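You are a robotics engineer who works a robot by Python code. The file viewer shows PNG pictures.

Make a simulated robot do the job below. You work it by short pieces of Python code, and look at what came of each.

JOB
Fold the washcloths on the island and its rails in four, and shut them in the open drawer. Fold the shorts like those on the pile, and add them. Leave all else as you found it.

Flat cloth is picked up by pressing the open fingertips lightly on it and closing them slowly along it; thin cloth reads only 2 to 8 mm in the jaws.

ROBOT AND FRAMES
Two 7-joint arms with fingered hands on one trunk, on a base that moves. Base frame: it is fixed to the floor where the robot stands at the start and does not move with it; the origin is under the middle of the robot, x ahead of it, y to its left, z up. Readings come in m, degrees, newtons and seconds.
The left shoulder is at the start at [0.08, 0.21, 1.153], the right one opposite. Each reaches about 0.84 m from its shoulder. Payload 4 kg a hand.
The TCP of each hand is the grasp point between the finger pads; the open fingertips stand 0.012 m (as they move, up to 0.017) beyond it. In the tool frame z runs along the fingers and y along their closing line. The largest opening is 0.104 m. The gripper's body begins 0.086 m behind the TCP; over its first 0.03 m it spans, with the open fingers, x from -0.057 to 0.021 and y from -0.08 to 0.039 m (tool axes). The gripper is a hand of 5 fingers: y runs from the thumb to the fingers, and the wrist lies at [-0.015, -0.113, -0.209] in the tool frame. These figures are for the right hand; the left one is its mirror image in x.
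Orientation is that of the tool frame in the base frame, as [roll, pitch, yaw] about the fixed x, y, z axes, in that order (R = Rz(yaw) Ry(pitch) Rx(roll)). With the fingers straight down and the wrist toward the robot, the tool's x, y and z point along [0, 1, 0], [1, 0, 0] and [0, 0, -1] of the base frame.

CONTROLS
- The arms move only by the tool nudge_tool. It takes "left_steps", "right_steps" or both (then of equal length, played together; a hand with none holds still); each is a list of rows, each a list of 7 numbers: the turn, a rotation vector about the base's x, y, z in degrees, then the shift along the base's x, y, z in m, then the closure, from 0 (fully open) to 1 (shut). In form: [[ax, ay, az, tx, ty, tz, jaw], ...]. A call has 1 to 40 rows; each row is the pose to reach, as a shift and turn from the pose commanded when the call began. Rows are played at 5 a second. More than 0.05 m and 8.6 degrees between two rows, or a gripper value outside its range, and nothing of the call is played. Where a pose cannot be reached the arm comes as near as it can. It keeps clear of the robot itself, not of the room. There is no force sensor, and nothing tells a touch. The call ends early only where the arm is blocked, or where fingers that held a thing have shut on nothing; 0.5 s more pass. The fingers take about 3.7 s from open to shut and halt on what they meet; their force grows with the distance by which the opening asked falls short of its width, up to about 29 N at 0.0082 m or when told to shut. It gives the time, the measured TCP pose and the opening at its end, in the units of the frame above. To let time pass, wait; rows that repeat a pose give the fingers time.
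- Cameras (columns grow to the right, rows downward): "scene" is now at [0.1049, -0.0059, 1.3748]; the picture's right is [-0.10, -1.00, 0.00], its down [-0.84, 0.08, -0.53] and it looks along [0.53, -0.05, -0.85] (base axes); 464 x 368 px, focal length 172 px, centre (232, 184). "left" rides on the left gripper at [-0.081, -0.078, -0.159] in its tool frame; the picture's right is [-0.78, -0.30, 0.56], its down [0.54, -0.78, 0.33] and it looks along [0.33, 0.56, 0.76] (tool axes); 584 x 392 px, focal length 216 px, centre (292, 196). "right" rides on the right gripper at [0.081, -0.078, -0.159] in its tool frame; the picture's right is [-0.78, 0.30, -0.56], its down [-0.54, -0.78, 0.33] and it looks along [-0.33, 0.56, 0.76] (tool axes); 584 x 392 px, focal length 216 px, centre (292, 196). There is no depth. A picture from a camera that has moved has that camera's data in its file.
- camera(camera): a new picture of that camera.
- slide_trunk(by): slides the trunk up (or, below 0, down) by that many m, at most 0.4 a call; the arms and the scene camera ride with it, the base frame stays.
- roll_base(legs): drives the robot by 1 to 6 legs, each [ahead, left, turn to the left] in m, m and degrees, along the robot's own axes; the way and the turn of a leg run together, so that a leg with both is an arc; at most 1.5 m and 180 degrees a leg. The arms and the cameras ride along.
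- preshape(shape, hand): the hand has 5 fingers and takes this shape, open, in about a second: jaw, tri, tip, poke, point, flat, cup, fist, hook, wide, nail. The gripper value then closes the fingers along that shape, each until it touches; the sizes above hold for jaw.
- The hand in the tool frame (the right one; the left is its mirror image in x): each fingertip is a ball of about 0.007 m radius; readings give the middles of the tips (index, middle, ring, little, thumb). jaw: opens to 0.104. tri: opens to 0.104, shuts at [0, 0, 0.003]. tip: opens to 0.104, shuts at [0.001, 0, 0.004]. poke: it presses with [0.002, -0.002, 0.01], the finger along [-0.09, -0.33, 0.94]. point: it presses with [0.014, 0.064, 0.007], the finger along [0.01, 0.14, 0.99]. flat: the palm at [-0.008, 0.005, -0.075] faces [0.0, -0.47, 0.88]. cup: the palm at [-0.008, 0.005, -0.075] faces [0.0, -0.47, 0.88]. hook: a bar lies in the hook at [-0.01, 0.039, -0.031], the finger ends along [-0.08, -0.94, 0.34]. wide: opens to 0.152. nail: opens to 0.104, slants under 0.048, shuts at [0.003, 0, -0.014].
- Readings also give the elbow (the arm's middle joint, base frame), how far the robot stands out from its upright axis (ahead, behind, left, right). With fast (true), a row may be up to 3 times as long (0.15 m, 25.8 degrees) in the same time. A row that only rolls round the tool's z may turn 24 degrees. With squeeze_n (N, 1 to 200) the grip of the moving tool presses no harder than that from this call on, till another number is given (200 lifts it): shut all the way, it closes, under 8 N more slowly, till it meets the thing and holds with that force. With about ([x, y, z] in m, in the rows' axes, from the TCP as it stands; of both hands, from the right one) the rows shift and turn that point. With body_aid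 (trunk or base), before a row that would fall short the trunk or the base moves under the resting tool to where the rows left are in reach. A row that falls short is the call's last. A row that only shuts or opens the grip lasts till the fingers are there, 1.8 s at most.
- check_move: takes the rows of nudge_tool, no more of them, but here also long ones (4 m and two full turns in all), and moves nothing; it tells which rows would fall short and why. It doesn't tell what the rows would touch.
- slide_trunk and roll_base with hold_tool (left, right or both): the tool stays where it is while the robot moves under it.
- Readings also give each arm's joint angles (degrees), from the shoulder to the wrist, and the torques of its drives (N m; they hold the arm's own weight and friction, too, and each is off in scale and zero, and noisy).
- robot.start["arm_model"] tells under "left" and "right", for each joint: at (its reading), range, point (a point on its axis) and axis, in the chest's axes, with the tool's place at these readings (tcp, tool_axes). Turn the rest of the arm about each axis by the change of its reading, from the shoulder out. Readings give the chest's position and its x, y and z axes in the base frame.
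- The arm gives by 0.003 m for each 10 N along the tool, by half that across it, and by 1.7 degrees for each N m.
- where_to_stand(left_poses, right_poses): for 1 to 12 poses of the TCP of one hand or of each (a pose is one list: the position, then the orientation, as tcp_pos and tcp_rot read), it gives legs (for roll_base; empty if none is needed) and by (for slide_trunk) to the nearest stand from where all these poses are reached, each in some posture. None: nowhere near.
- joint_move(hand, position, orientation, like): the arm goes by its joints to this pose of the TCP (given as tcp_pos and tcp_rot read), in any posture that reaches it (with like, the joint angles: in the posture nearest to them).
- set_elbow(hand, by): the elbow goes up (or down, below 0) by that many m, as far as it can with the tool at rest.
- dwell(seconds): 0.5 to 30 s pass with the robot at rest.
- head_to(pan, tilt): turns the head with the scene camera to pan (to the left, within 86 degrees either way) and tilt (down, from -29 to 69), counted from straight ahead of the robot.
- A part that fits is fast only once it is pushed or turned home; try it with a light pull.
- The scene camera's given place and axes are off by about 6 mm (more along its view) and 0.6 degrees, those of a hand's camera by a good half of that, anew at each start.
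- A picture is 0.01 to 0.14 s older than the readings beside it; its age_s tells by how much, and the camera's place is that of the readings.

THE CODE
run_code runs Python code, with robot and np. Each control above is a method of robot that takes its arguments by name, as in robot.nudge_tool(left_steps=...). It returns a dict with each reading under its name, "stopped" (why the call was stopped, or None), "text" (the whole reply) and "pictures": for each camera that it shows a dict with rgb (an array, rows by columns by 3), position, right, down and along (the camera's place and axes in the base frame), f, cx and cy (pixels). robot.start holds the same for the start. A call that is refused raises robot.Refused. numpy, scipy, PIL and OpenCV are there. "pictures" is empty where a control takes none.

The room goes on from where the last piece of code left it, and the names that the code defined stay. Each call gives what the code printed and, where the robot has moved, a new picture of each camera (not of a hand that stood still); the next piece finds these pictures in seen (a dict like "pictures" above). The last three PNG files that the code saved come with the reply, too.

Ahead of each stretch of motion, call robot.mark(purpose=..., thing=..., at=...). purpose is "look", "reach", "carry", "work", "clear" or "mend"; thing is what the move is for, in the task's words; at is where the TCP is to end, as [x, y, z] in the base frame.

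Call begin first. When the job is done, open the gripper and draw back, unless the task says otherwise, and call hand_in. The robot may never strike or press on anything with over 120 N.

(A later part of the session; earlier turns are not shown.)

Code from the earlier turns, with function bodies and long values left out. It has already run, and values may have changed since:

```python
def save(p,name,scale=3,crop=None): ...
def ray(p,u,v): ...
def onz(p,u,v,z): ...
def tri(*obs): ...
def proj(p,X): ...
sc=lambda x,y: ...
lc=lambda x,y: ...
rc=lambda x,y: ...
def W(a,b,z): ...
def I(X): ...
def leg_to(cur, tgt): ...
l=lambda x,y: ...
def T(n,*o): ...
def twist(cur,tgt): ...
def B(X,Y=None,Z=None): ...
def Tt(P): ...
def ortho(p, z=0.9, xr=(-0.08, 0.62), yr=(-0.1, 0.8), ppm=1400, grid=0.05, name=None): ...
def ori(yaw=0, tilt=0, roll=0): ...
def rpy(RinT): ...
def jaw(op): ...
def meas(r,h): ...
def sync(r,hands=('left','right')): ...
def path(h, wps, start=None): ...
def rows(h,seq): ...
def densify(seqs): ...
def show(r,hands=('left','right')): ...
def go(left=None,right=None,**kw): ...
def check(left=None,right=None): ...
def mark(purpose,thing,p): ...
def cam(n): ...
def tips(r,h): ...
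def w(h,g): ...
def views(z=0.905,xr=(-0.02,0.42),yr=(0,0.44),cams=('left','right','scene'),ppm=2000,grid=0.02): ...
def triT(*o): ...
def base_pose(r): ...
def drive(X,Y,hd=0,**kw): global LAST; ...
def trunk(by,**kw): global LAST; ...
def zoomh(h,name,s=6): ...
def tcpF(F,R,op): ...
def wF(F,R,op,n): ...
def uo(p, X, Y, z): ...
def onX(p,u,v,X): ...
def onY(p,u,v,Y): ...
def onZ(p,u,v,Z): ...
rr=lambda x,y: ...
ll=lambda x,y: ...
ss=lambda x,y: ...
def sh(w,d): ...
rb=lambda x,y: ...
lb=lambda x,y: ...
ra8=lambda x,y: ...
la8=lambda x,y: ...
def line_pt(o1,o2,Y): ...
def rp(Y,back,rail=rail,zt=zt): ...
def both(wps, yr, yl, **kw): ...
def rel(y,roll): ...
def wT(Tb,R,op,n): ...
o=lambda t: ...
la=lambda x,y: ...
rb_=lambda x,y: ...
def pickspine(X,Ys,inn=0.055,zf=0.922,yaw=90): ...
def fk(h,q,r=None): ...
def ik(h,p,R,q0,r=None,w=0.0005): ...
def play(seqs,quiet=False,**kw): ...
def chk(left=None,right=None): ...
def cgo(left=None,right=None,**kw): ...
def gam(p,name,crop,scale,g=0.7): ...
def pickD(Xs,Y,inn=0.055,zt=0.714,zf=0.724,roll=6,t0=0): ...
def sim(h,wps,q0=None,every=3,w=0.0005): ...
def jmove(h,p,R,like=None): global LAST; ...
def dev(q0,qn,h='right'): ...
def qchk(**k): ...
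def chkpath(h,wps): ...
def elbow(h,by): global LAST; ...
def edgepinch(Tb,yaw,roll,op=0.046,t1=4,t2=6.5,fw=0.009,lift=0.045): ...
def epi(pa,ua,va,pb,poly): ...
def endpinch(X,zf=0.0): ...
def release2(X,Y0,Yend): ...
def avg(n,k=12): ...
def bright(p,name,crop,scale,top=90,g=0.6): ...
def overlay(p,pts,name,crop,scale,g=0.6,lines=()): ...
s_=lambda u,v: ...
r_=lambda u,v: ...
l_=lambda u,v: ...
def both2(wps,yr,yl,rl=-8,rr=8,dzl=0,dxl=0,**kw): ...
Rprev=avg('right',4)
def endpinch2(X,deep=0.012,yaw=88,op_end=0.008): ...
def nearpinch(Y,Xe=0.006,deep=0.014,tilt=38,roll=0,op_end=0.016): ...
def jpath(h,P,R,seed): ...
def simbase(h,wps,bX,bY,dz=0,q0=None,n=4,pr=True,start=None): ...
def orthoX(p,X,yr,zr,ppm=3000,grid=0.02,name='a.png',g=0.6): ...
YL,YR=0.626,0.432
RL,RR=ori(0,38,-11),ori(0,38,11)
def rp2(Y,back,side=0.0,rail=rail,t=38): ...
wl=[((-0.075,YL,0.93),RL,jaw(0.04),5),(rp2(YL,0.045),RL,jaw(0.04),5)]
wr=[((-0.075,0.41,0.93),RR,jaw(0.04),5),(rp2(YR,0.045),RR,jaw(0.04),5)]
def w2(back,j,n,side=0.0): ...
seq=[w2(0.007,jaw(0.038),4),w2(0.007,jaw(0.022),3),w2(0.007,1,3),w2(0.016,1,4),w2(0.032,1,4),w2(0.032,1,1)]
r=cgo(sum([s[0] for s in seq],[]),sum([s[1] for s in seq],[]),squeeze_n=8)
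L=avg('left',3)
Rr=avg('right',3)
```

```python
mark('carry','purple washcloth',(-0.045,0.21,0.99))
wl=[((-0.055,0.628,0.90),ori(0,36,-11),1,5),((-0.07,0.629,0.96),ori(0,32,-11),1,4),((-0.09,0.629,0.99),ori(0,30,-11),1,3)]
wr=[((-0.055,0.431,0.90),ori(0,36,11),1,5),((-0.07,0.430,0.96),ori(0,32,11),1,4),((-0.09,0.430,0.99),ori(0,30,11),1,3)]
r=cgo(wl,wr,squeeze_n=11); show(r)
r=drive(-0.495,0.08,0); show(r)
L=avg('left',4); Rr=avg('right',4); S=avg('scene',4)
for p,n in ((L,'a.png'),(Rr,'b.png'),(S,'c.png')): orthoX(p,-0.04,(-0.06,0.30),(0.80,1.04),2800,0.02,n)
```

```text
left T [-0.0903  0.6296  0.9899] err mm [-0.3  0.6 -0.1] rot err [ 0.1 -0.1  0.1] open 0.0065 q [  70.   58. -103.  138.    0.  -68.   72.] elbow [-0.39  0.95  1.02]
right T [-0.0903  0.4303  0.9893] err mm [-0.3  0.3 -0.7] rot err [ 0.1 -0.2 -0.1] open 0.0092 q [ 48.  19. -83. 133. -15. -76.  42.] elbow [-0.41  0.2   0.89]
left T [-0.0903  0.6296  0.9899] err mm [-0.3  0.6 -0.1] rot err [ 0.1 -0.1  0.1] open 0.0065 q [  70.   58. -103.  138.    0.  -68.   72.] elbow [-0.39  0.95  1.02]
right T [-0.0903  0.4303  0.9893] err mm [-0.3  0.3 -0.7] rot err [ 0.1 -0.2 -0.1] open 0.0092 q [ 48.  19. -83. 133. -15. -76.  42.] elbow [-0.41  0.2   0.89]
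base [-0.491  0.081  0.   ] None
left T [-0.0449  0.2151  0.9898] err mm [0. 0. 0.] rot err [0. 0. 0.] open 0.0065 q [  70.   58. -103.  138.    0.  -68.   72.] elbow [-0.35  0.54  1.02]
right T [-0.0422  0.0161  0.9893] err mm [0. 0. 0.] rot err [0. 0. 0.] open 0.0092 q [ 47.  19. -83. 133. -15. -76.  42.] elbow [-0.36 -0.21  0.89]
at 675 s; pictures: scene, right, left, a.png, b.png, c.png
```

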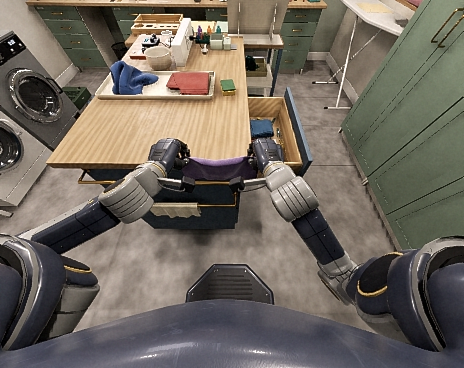

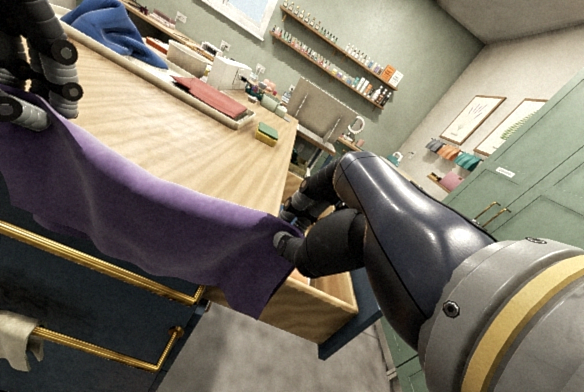

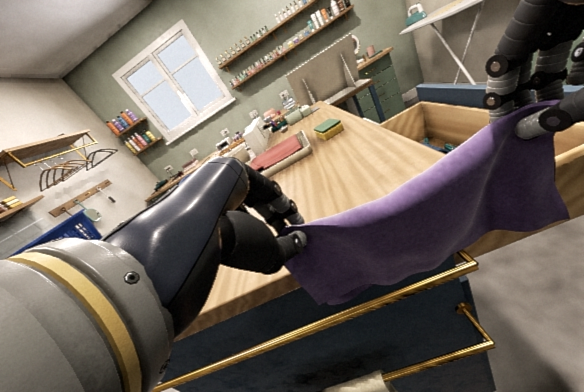

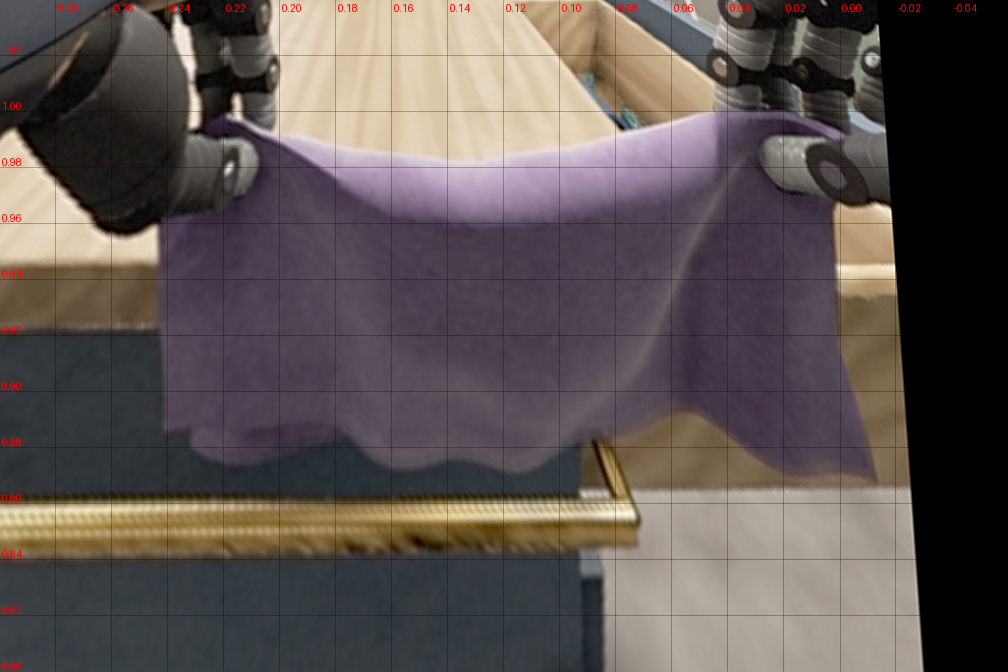

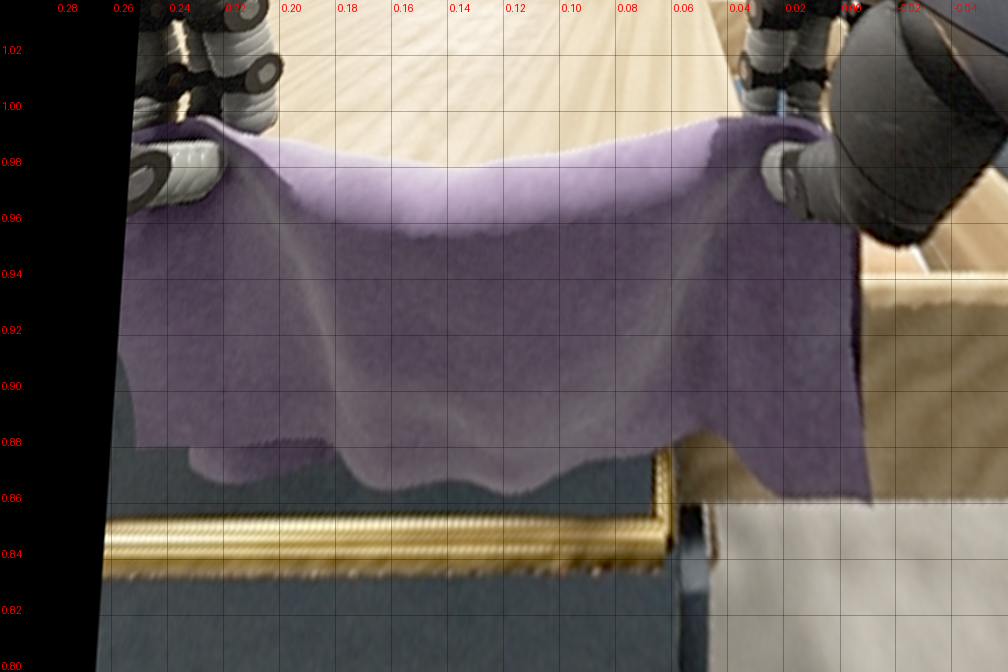

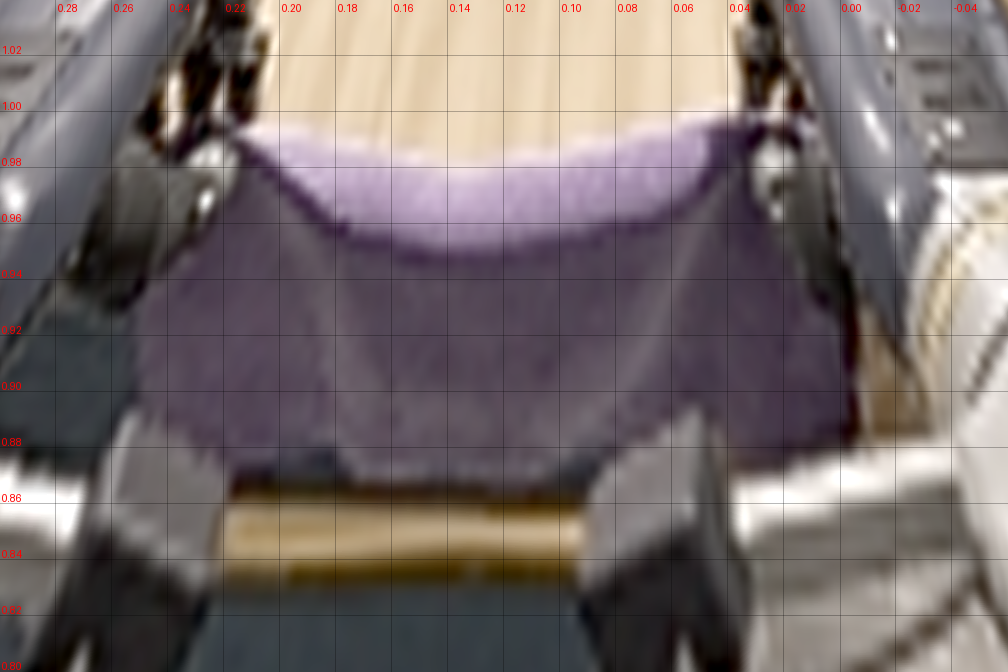

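```python
mark('work','purple washcloth, lay it halved on the island',(0.088,0.002,0.926))
wps=[(-0.03,0,0.962,28,1,3),(0.018,0,0.947,22,1,4),(0.058,0,0.936,15,1,4),(0.085,0,0.926,9,1,4)]
r=both2(wps,0.002,0.204,rl=-11,rr=11); show(r)
views(0.903,(-0.08,0.18),(-0.06,0.3),ppm=2800)
```

```text
left T [0.0851 0.2045 0.9259] err mm [ 0.1  0.5 -0.1] rot err [-0.1 -0.2 -0. ] open 0.0065 q [ 46.  68. -86. 100.  37. -62.  61.] elbow [-0.23  0.5   1.06]
right T [0.0847 0.0025 0.9264] err mm [-0.3  0.5  0.4] rot err [ 0.  -0.2  0.2] open 0.009 q [ 29.  46. -59.  98.  20. -76.  44.] elbow [-0.24 -0.25  0.96]
left T [0.0851 0.2045 0.9259] err mm [ 0.1  0.5 -0.1] rot err [-0.1 -0.2 -0. ] open 0.0065 q [ 46.  68. -86. 100.  37. -62.  61.] elbow [-0.23  0.5   1.06]
right T [0.0847 0.0025 0.9264] err mm [-0.3  0.5  0.4] rot err [ 0.  -0.2  0.2] open 0.009 q [ 29.  46. -59.  98.  20. -76.  44.] elbow [-0.24 -0.25  0.96]
at 679 s; pictures: scene, right, left, a.png, b.png, c.png
```

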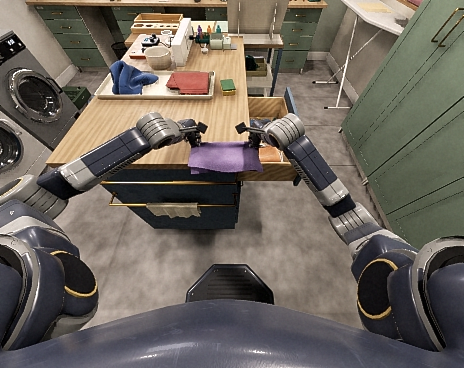

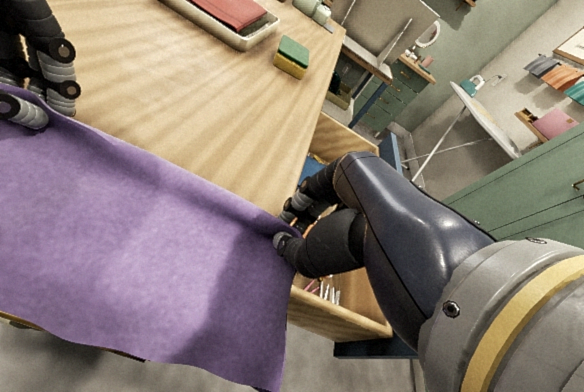

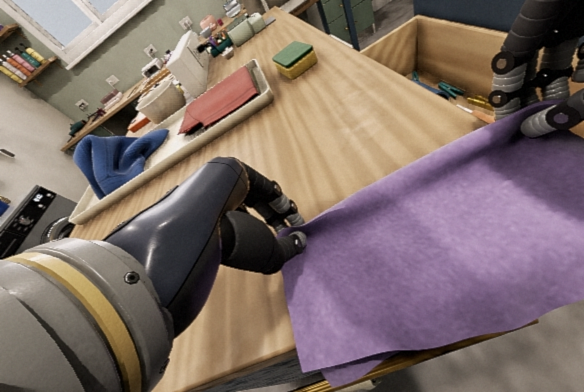

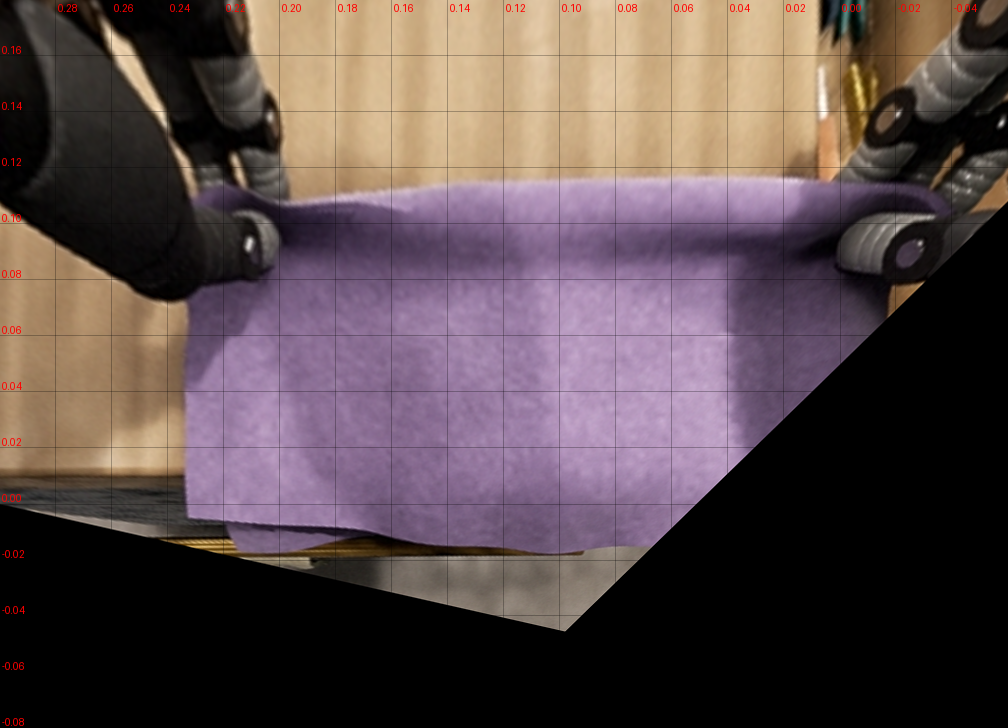

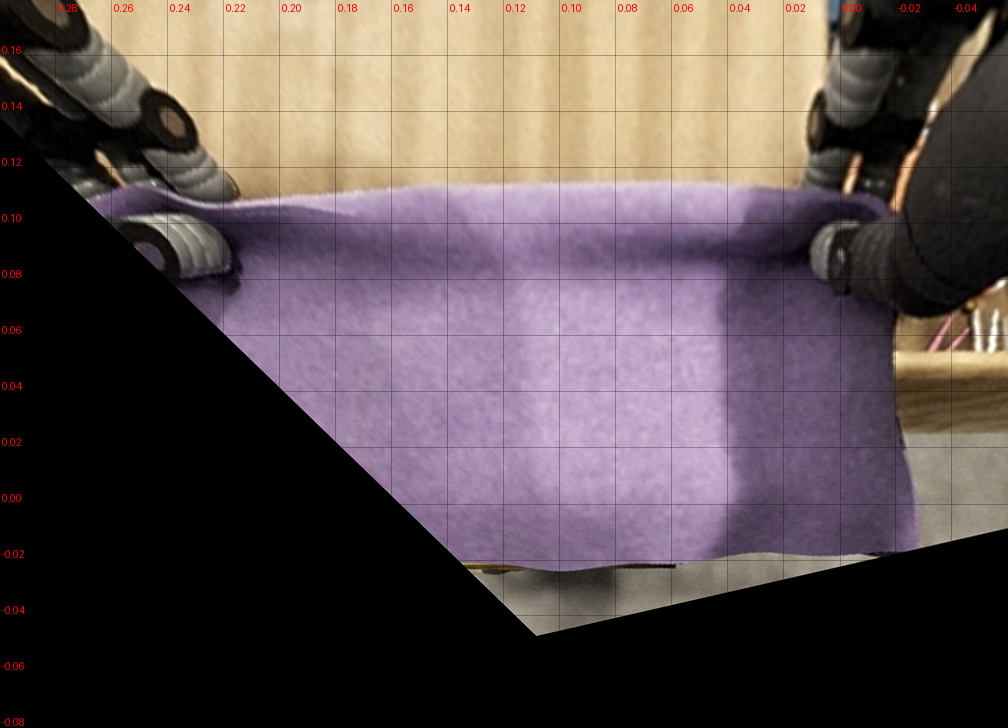

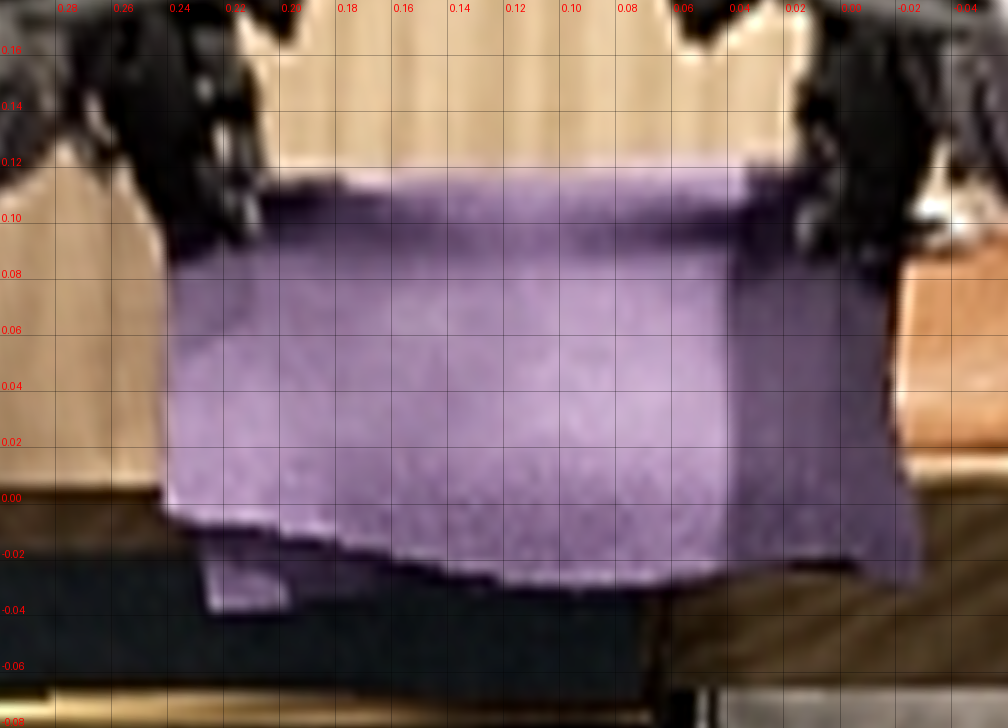

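```python
r=cgo([((0.100,0.204,0.922),ori(0,7,-11),1,3)],[((0.096,0.002,0.922),ori(0,7,11),1,3)])
L=avg('left',6); Rr=avg('right',6); S=avg('scene',10)
gam(L,'l.png',(250,250,460,392),5,0.55); gam(S,'s.png',(175,130,280,190),11,0.5); ortho(S,0.903,(-0.08,0.18),(-0.06,0.3),2800,0.02,'c.png');
```

```text
left T [0.0997 0.2041 0.9217] err mm [-0.3  0.1 -0.3] rot err [-0.2  0.  -0. ] open 0.0065 q [ 43.  70. -85.  94.  41. -60.  59.] elbow [-0.22  0.5   1.07]
right T [0.0959 0.0029 0.922 ] err mm [-0.1  0.9  0. ] rot err [-0.  -0.1  0.2] open 0.009 q [ 27.  48. -58.  94.  22. -76.  44.] elbow [-0.23 -0.24  0.97]
at 680 s; pictures: scene, right, left, l.png, s.png, c.png
```

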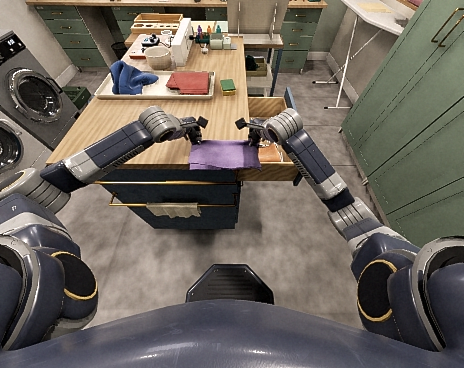

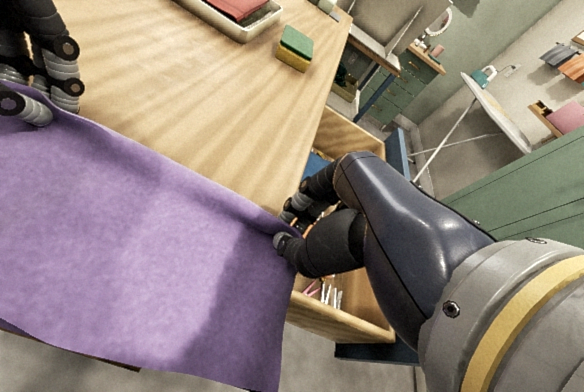

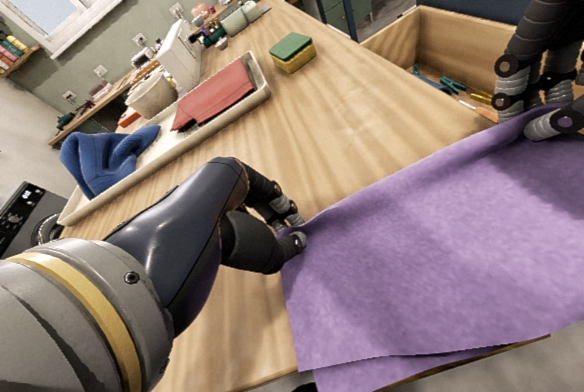

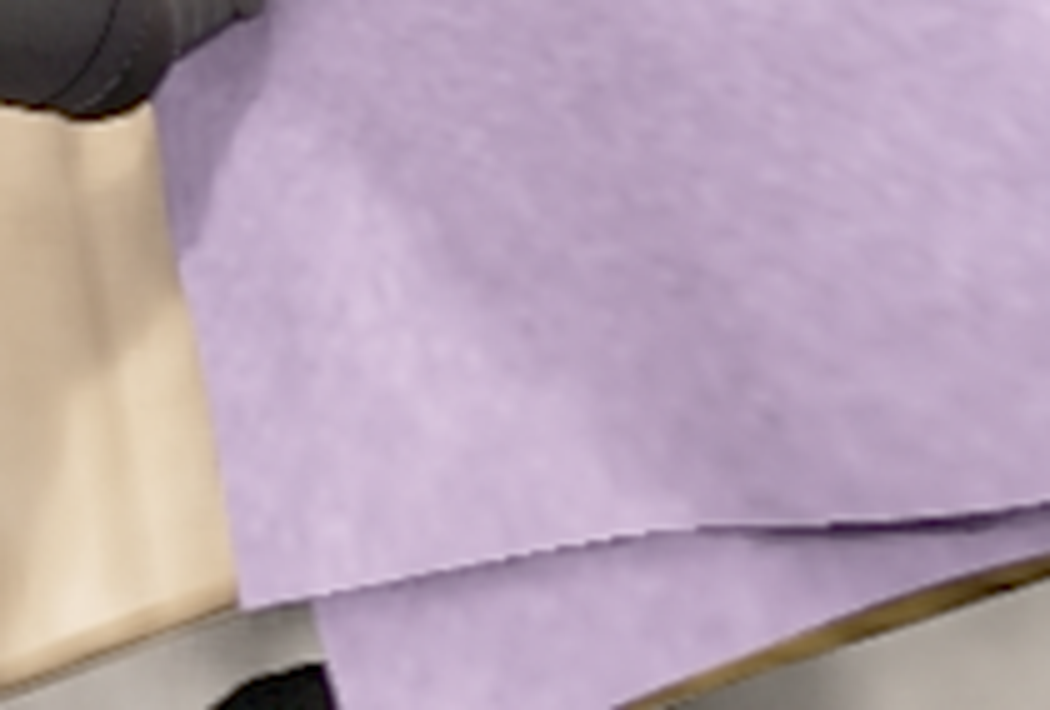

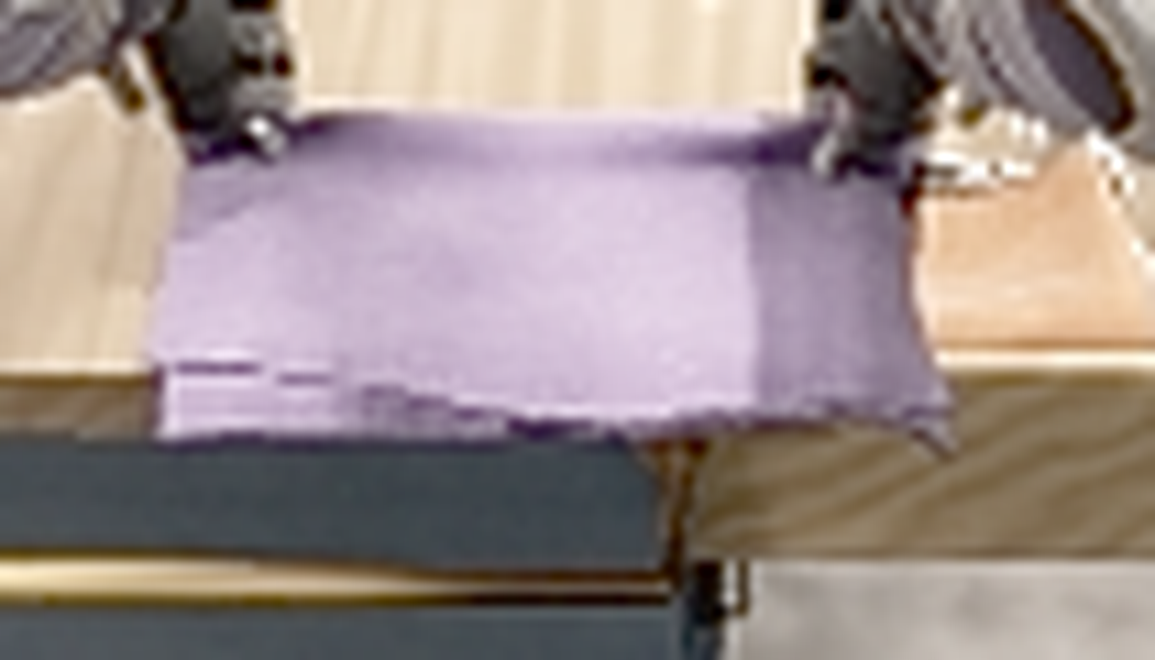

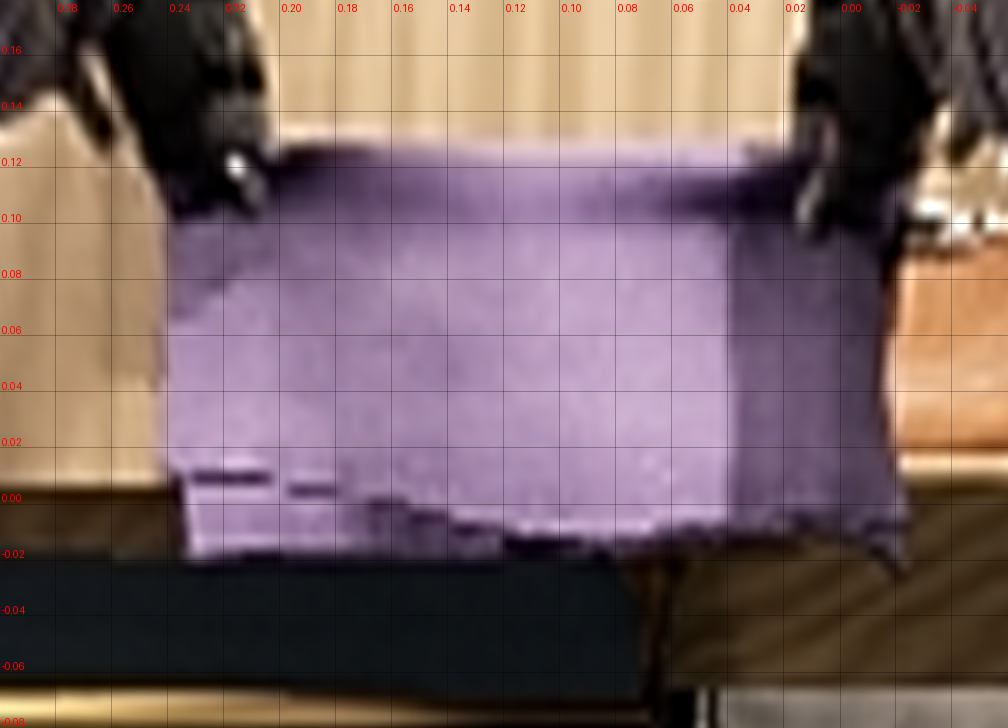

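```python
Rl=ori(0,7,-11); Rr_=ori(0,7,11)
mark('clear','purple washcloth, laid halved',(0.10,0.204,0.95))
wl=[wT((0.095,0.204,0.921),Rl,0.026,4),wT((0.098,0.204,0.935),Rl,0.034,2),wT((0.085,0.204,0.955),ori(0,4,-7),0.03,2),wF((0.042,0.212,0.94),ori(0,-2,-4),0.02,5)]
wr=[wT((0.089,0.002,0.921),Rr_,0.03,4),wT((0.092,0.002,0.935),Rr_,0.038,2),wT((0.085,-0.005,0.96),ori(5,10,8),0.04,2),((0.05,-0.06,0.99),ori(30,25,4),jaw(0.05),5)]
r=cgo(wl,wr); show(r); print(tips(r,'left').round(4))
views(0.905,(-0.08,0.18),(-0.06,0.3),ppm=2800)
```

```text
left T [0.0251 0.2125 0.9446] err mm [-0.   0.2  0. ] rot err [-0.  -0.2  0.2] open 0.0205 q [ 44.  77. -84. 106.  50. -78.  62.] elbow [-0.22  0.51  1.1 ]
right T [ 0.0495 -0.0591  0.9902] err mm [-0.5  0.9  0.2] rot err [-0.  0.  0.] open 0.0495 q [ 54.  42. -58. 109.  52. -64.  -3.] elbow [-0.31 -0.3   0.95]
left T [0.0251 0.2125 0.9446] err mm [-0.   0.2  0. ] rot err [-0.  -0.2  0.2] open 0.0205 q [ 44.  77. -84. 106.  50. -78.  62.] elbow [-0.22  0.51  1.1 ]
right T [ 0.0495 -0.0591  0.9902] err mm [-0.5  0.9  0.2] rot err [-0.  0.  0.] open 0.0495 q [ 54.  42. -58. 109.  52. -64.  -3.] elbow [-0.31 -0.3   0.95]
[[0.0416 0.2069 0.9402]
 [0.042  0.2236 0.9395]
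 [0.0428 0.2396 0.9427]
 [0.0453 0.256  0.9536]
 [0.0068 0.212  0.9419]]
at 684 s; pictures: scene, right, left, a.png, b.png, c.png
```

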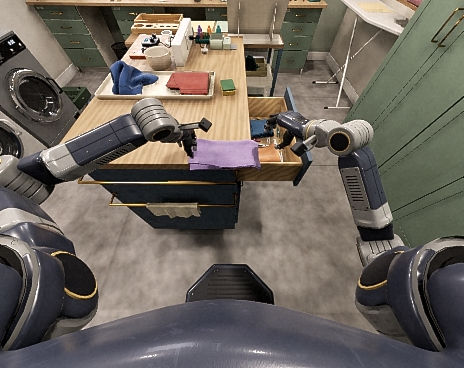

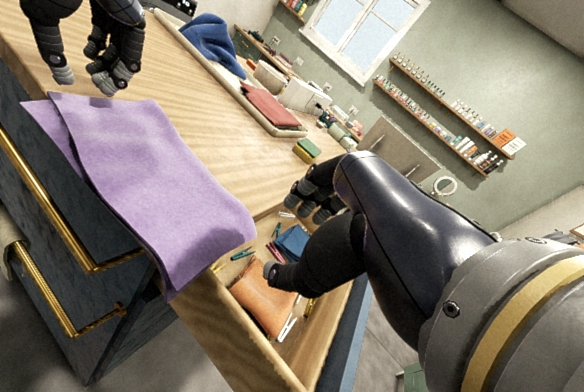

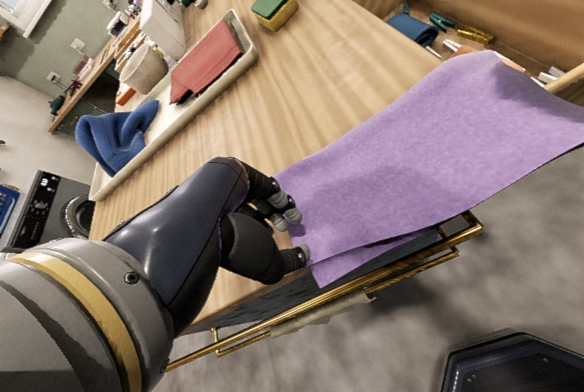

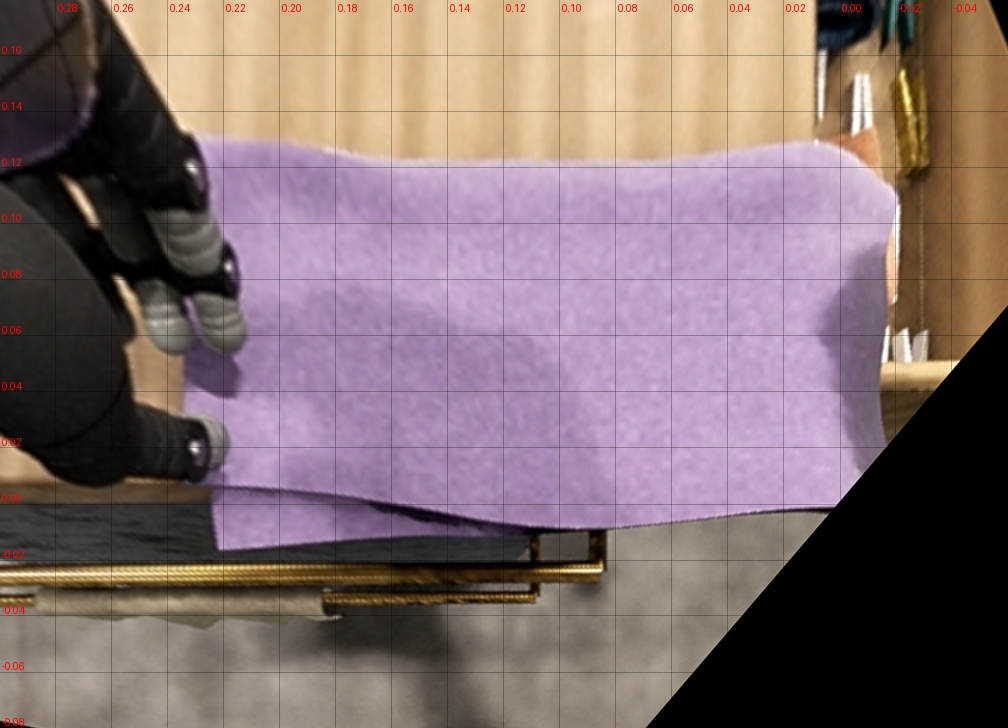

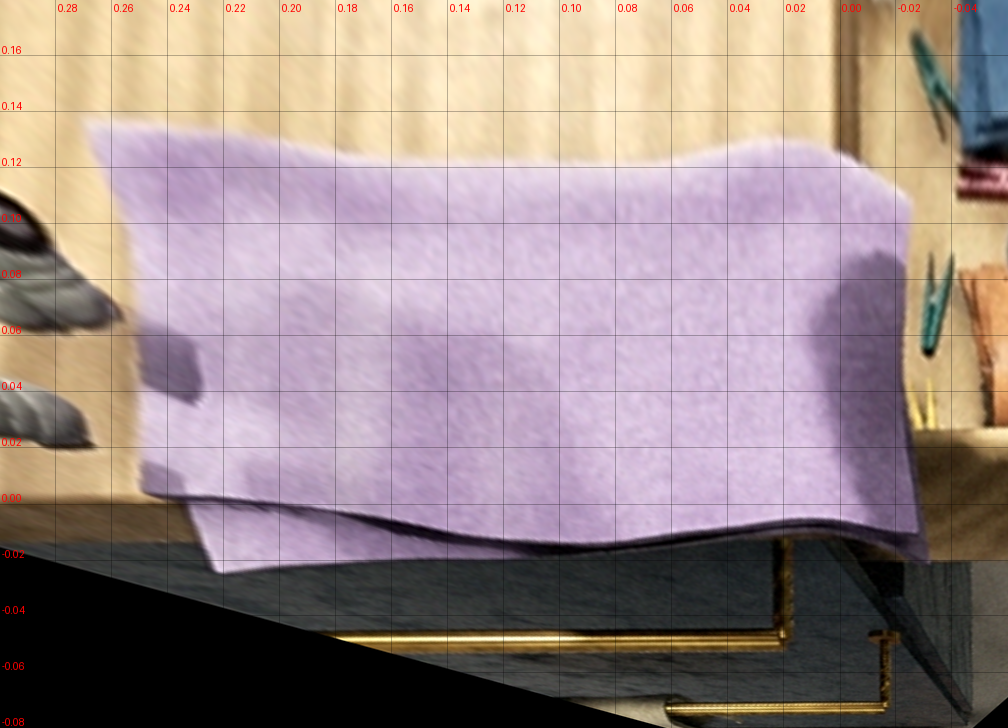

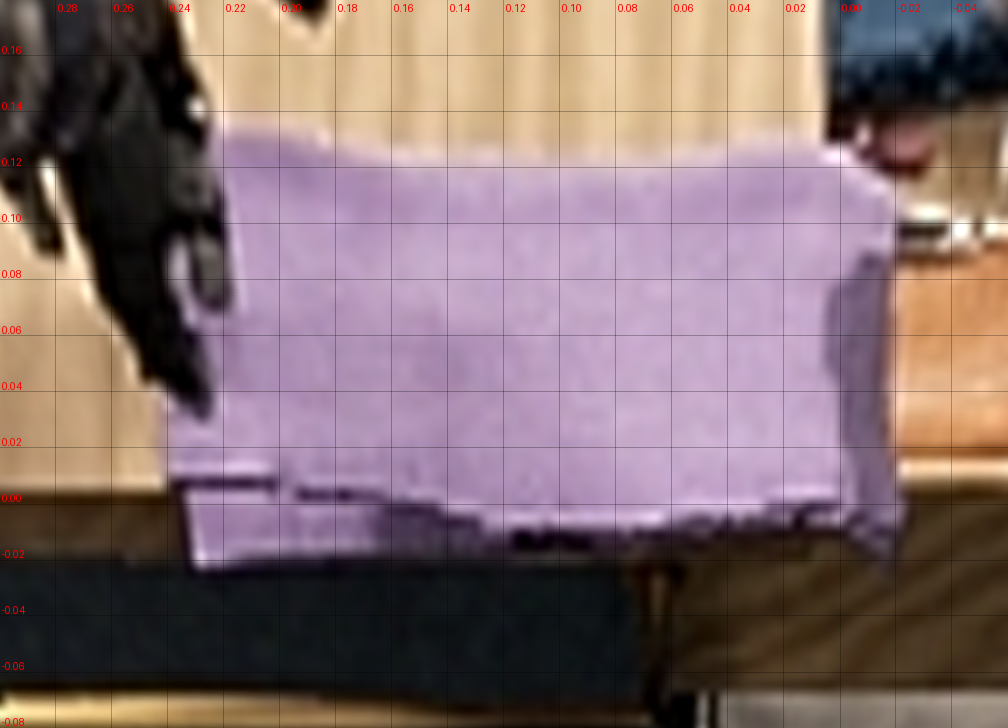

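```python
Rs=ori(0,-9,-3)
mark('work','purple washcloth, even its corner',(0.005,0.2,0.918))
r=cgo([wF((0.042,0.206,0.92),Rs,0.02,2),wF((0.041,0.206,0.9135),Rs,0.02,2),wF((0.021,0.200,0.9135),Rs,0.02,5)],None); show(r,('left',)); print(tips(r,'left').round(4))
views(0.905,(-0.08,0.18),(-0.06,0.3),ppm=2800)
```

```text
left T [0.0047 0.2003 0.9207] err mm [-0.1  0.1  0.6] rot err [-0.1 -0.2 -0.1] open 0.023 q [ 41.  76. -86. 103.  54. -81.  62.] elbow [-0.21  0.5   1.1 ]
left T [0.0047 0.2003 0.9207] err mm [-0.1  0.1  0.6] rot err [-0.1 -0.2 -0.1] open 0.023 q [ 41.  76. -86. 103.  54. -81.  62.] elbow [-0.21  0.5   1.1 ]
[[ 0.0204  0.1929  0.9148]
 [ 0.0209  0.2106  0.9139]
 [ 0.0209  0.2276  0.9165]
 [ 0.0261  0.2436  0.9278]
 [-0.0138  0.2     0.9202]]
at 687 s; pictures: scene, left, a.png, b.png, c.png
```

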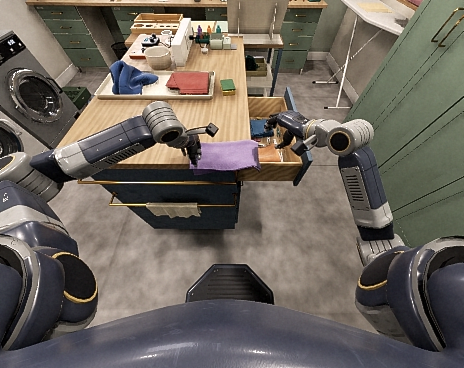

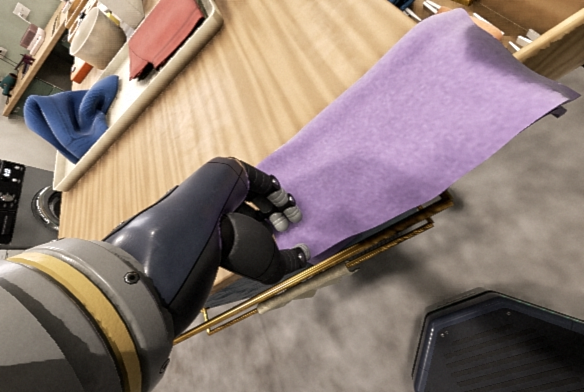

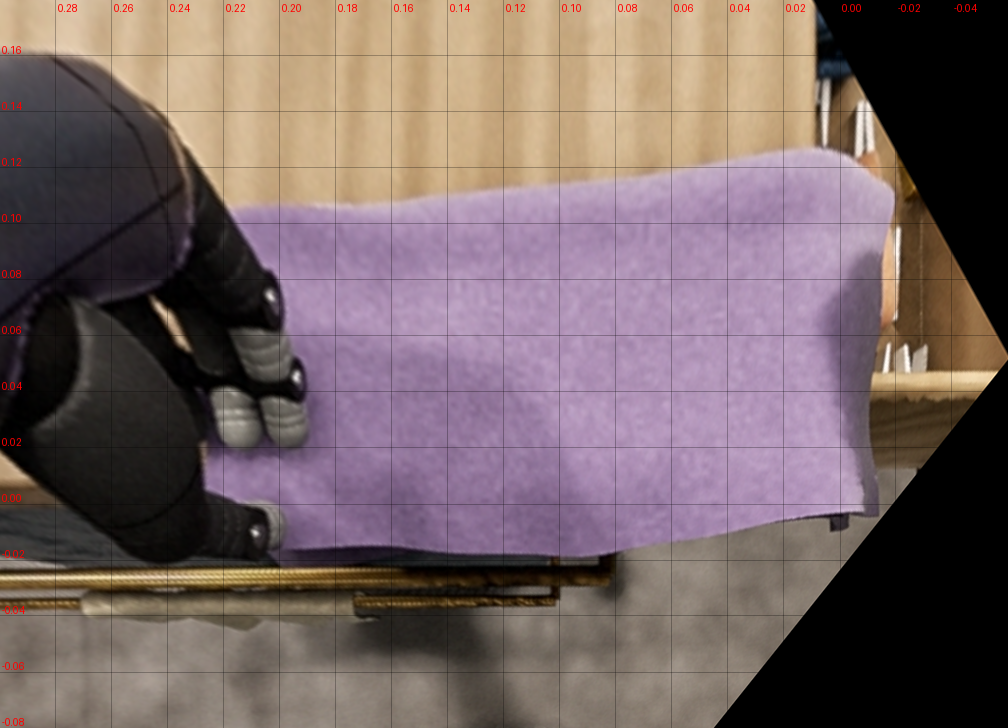

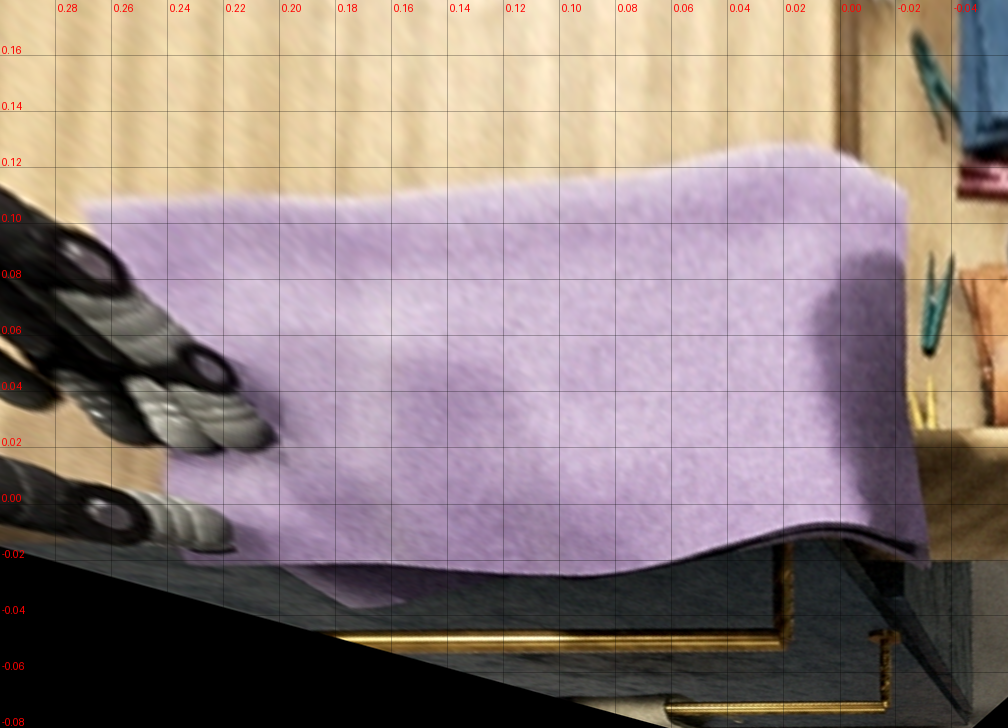

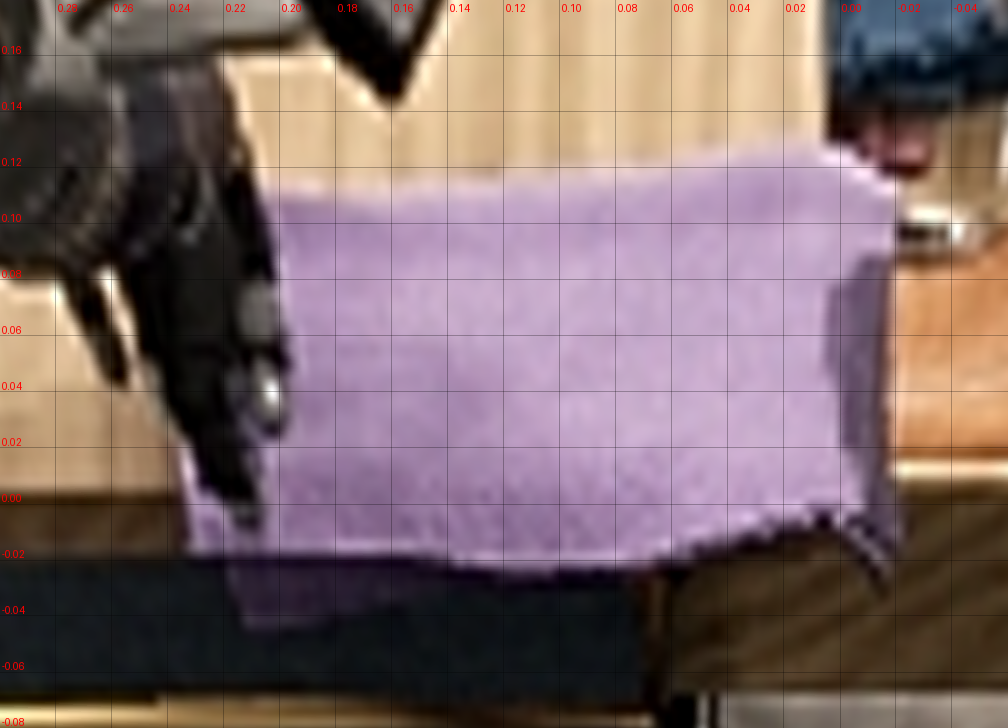

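```python
mark('mend','purple washcloth, slide it back',(0.025,0.206,0.92))
r=cgo([wF((0.0415,0.206,0.9135),Rs,0.02,5),wF((0.042,0.207,0.925),Rs,0.02,2),((0.02,0.25,0.98),ori(0,5,-5),jaw(0.035),4),((-0.02,0.39,1.02),ori(0,20,-10),jaw(0.05),6)],None); show(r,('left',))
views(0.905,(-0.08,0.18),(-0.06,0.3),ppm=2800)
```

```text
left T [-0.0201  0.391   1.0199] err mm [-0.1  1.  -0.1] rot err [ 0.1 -0.1 -0. ] open 0.0495 q [ 94.  70. -79. 121.  64. -53.  27.] elbow [-0.45  0.57  1.07]
left T [-0.0201  0.391   1.0199] err mm [-0.1  1.  -0.1] rot err [ 0.1 -0.1 -0. ] open 0.0495 q [ 94.  70. -79. 121.  64. -53.  27.] elbow [-0.45  0.57  1.07]
at 691 s; pictures: scene, left, a.png, b.png, c.png
```

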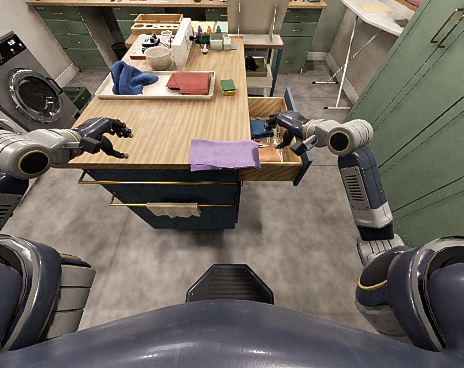

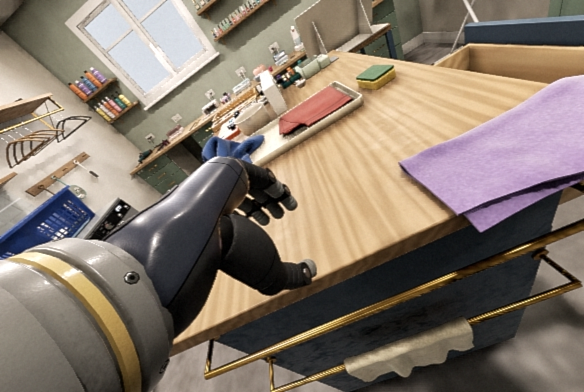

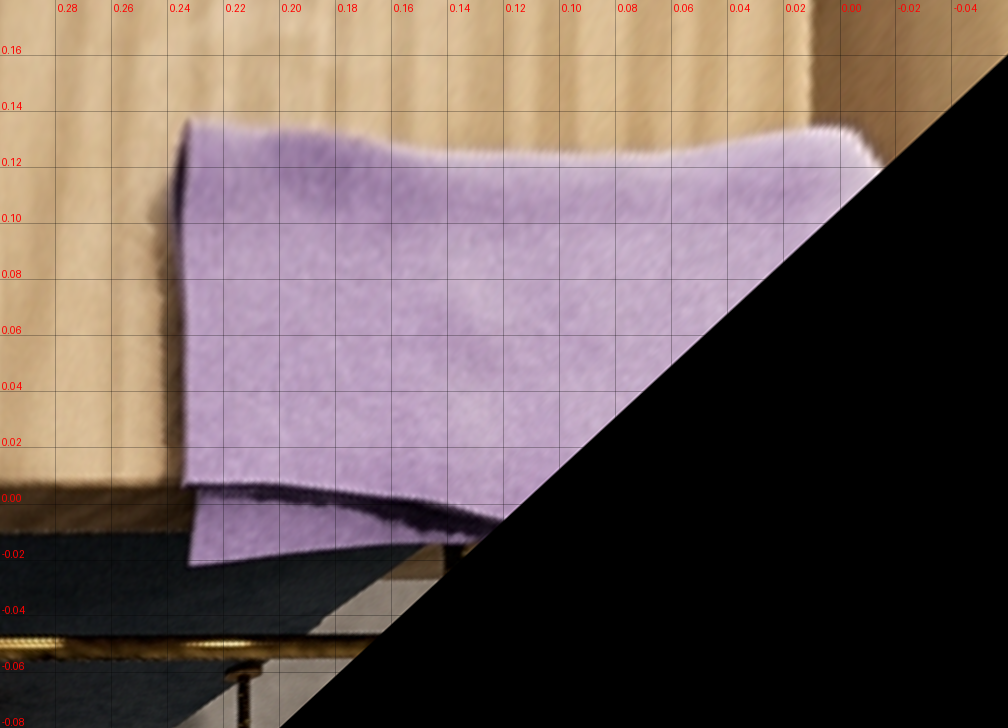

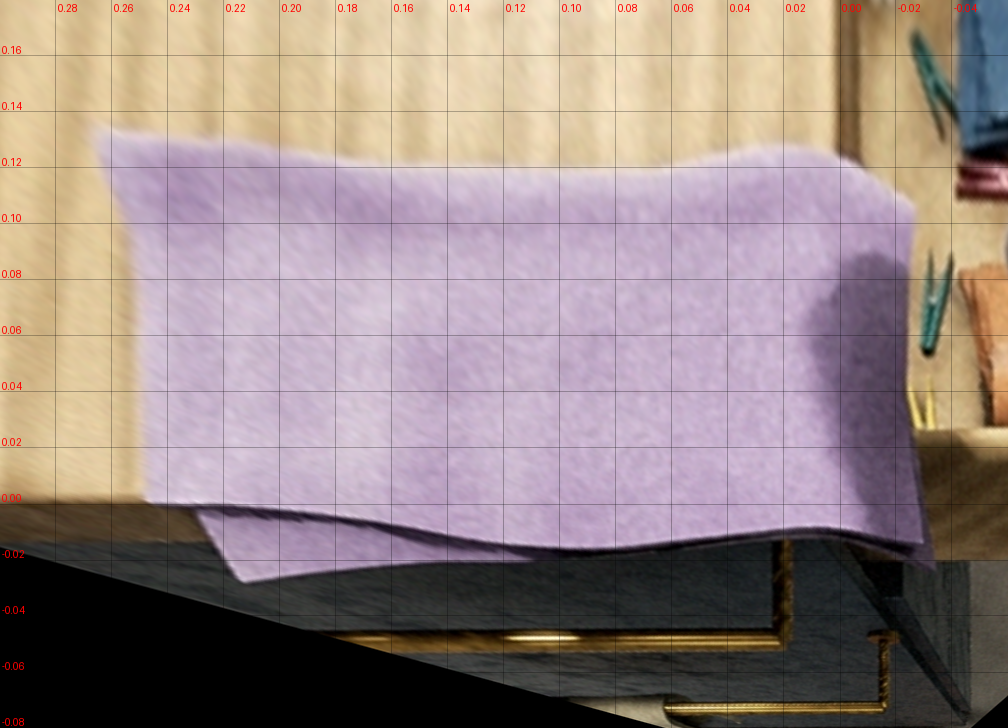

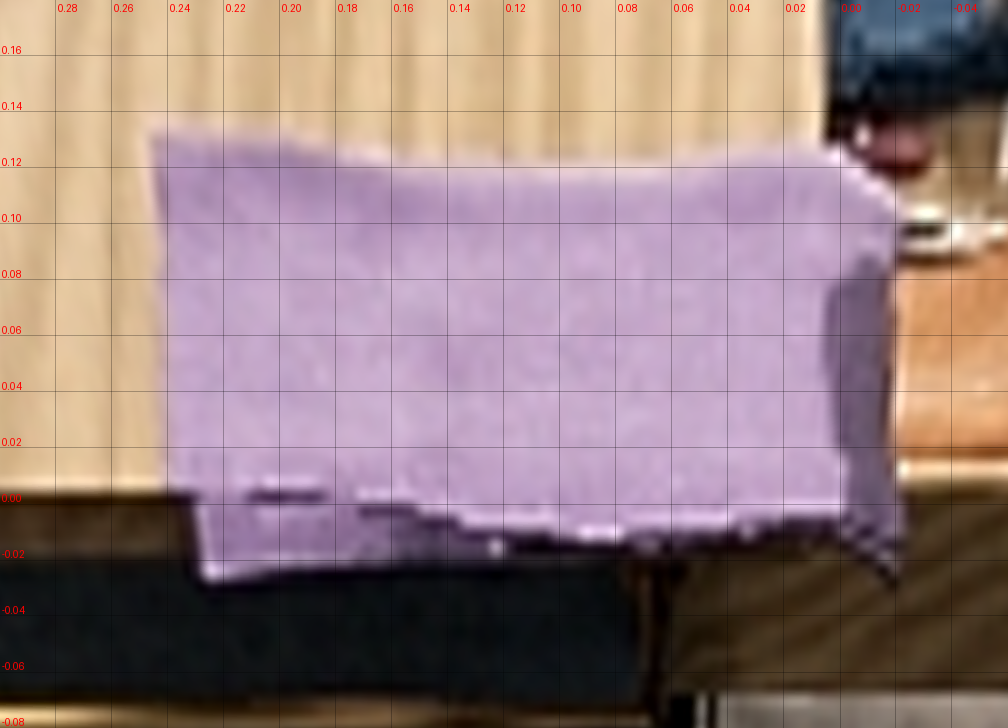

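```python
Yc=0.208; Rc=ori(0,54,-5)
wl=[((-0.05,0.27,0.96),ori(0,42,-7),jaw(0.05),6),wT((-0.045,Yc,0.876),Rc,0.05,6),wT((-0.009,Yc,0.876),Rc,0.05,3)]
cl=[wT((-0.005,Yc,0.890),Rc,0.03,3),wT((-0.005,Yc,0.897),Rc,0.005,5),(None,None,1,2),(None,None,1,1)]
q=sim('left',wl+cl,every=3); print(chk(wl+cl,None))
print(wl[-1][0], wl[-1][0]+Rc.apply([-0.081,-0.078,-0.159]), wl[-1][0]+Rc.apply([0,-0.068,-0.09]))
```

```text
[-0.03  0.34  1.  ] [101.  51. -93. 132.  35. -47.  30.] 0.0 elb [-0.48  0.51  0.99] wr [-0.24  0.39  1.11]
[-0.05  0.27  0.96] [ 107.   48. -130.  134.  -27.  -38.   68.] 0.0 elb [-0.5   0.5   0.98] wr [-0.27  0.31  1.04]
[-0.04  0.23  0.92] [ 107.   39. -144.  125.  -59.  -40.   87.] 0.0 elb [-0.48  0.48  0.95] wr [-0.27  0.27  0.98]
[-0.03  0.21  0.9 ] [ 104.   34. -147.  115.  -78.  -42.  100.] 0.0 elb [-0.47  0.46  0.94] wr [-0.26  0.24  0.93]
[0.01 0.21 0.9 ] [ 101.   28. -137.  110.  -74.  -35.   95.] 0.0 elb [-0.46  0.44  0.92] wr [-0.23  0.24  0.93]
[0.01 0.21 0.91] [ 101.   28. -137.  112.  -73.  -35.   94.] 0.0 elb [-0.46  0.44  0.92] wr [-0.23  0.24  0.94]
[0.   0.21 0.91] [ 102.   29. -139.  112.  -74.  -37.   95.] 0.0 elb [-0.46  0.44  0.92] wr [-0.23  0.24  0.94]
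[-0.    0.21  0.91] [ 102.   29. -139.  112.  -74.  -37.   96.] 0.0 elb [-0.46  0.44  0.92] wr [-0.24  0.24  0.94]
[-0.    0.21  0.91] [ 102.   29. -139.  112.  -74.  -37.   96.] 0.0 elb [-0.46  0.44  0.92] wr [-0.24  0.24  0.94]
True
[0.0074 0.2083 0.9036] [-0.1723  0.1414  0.9378] [-0.1051  0.2161  0.9013]
at 691 s; pictures: scene
```

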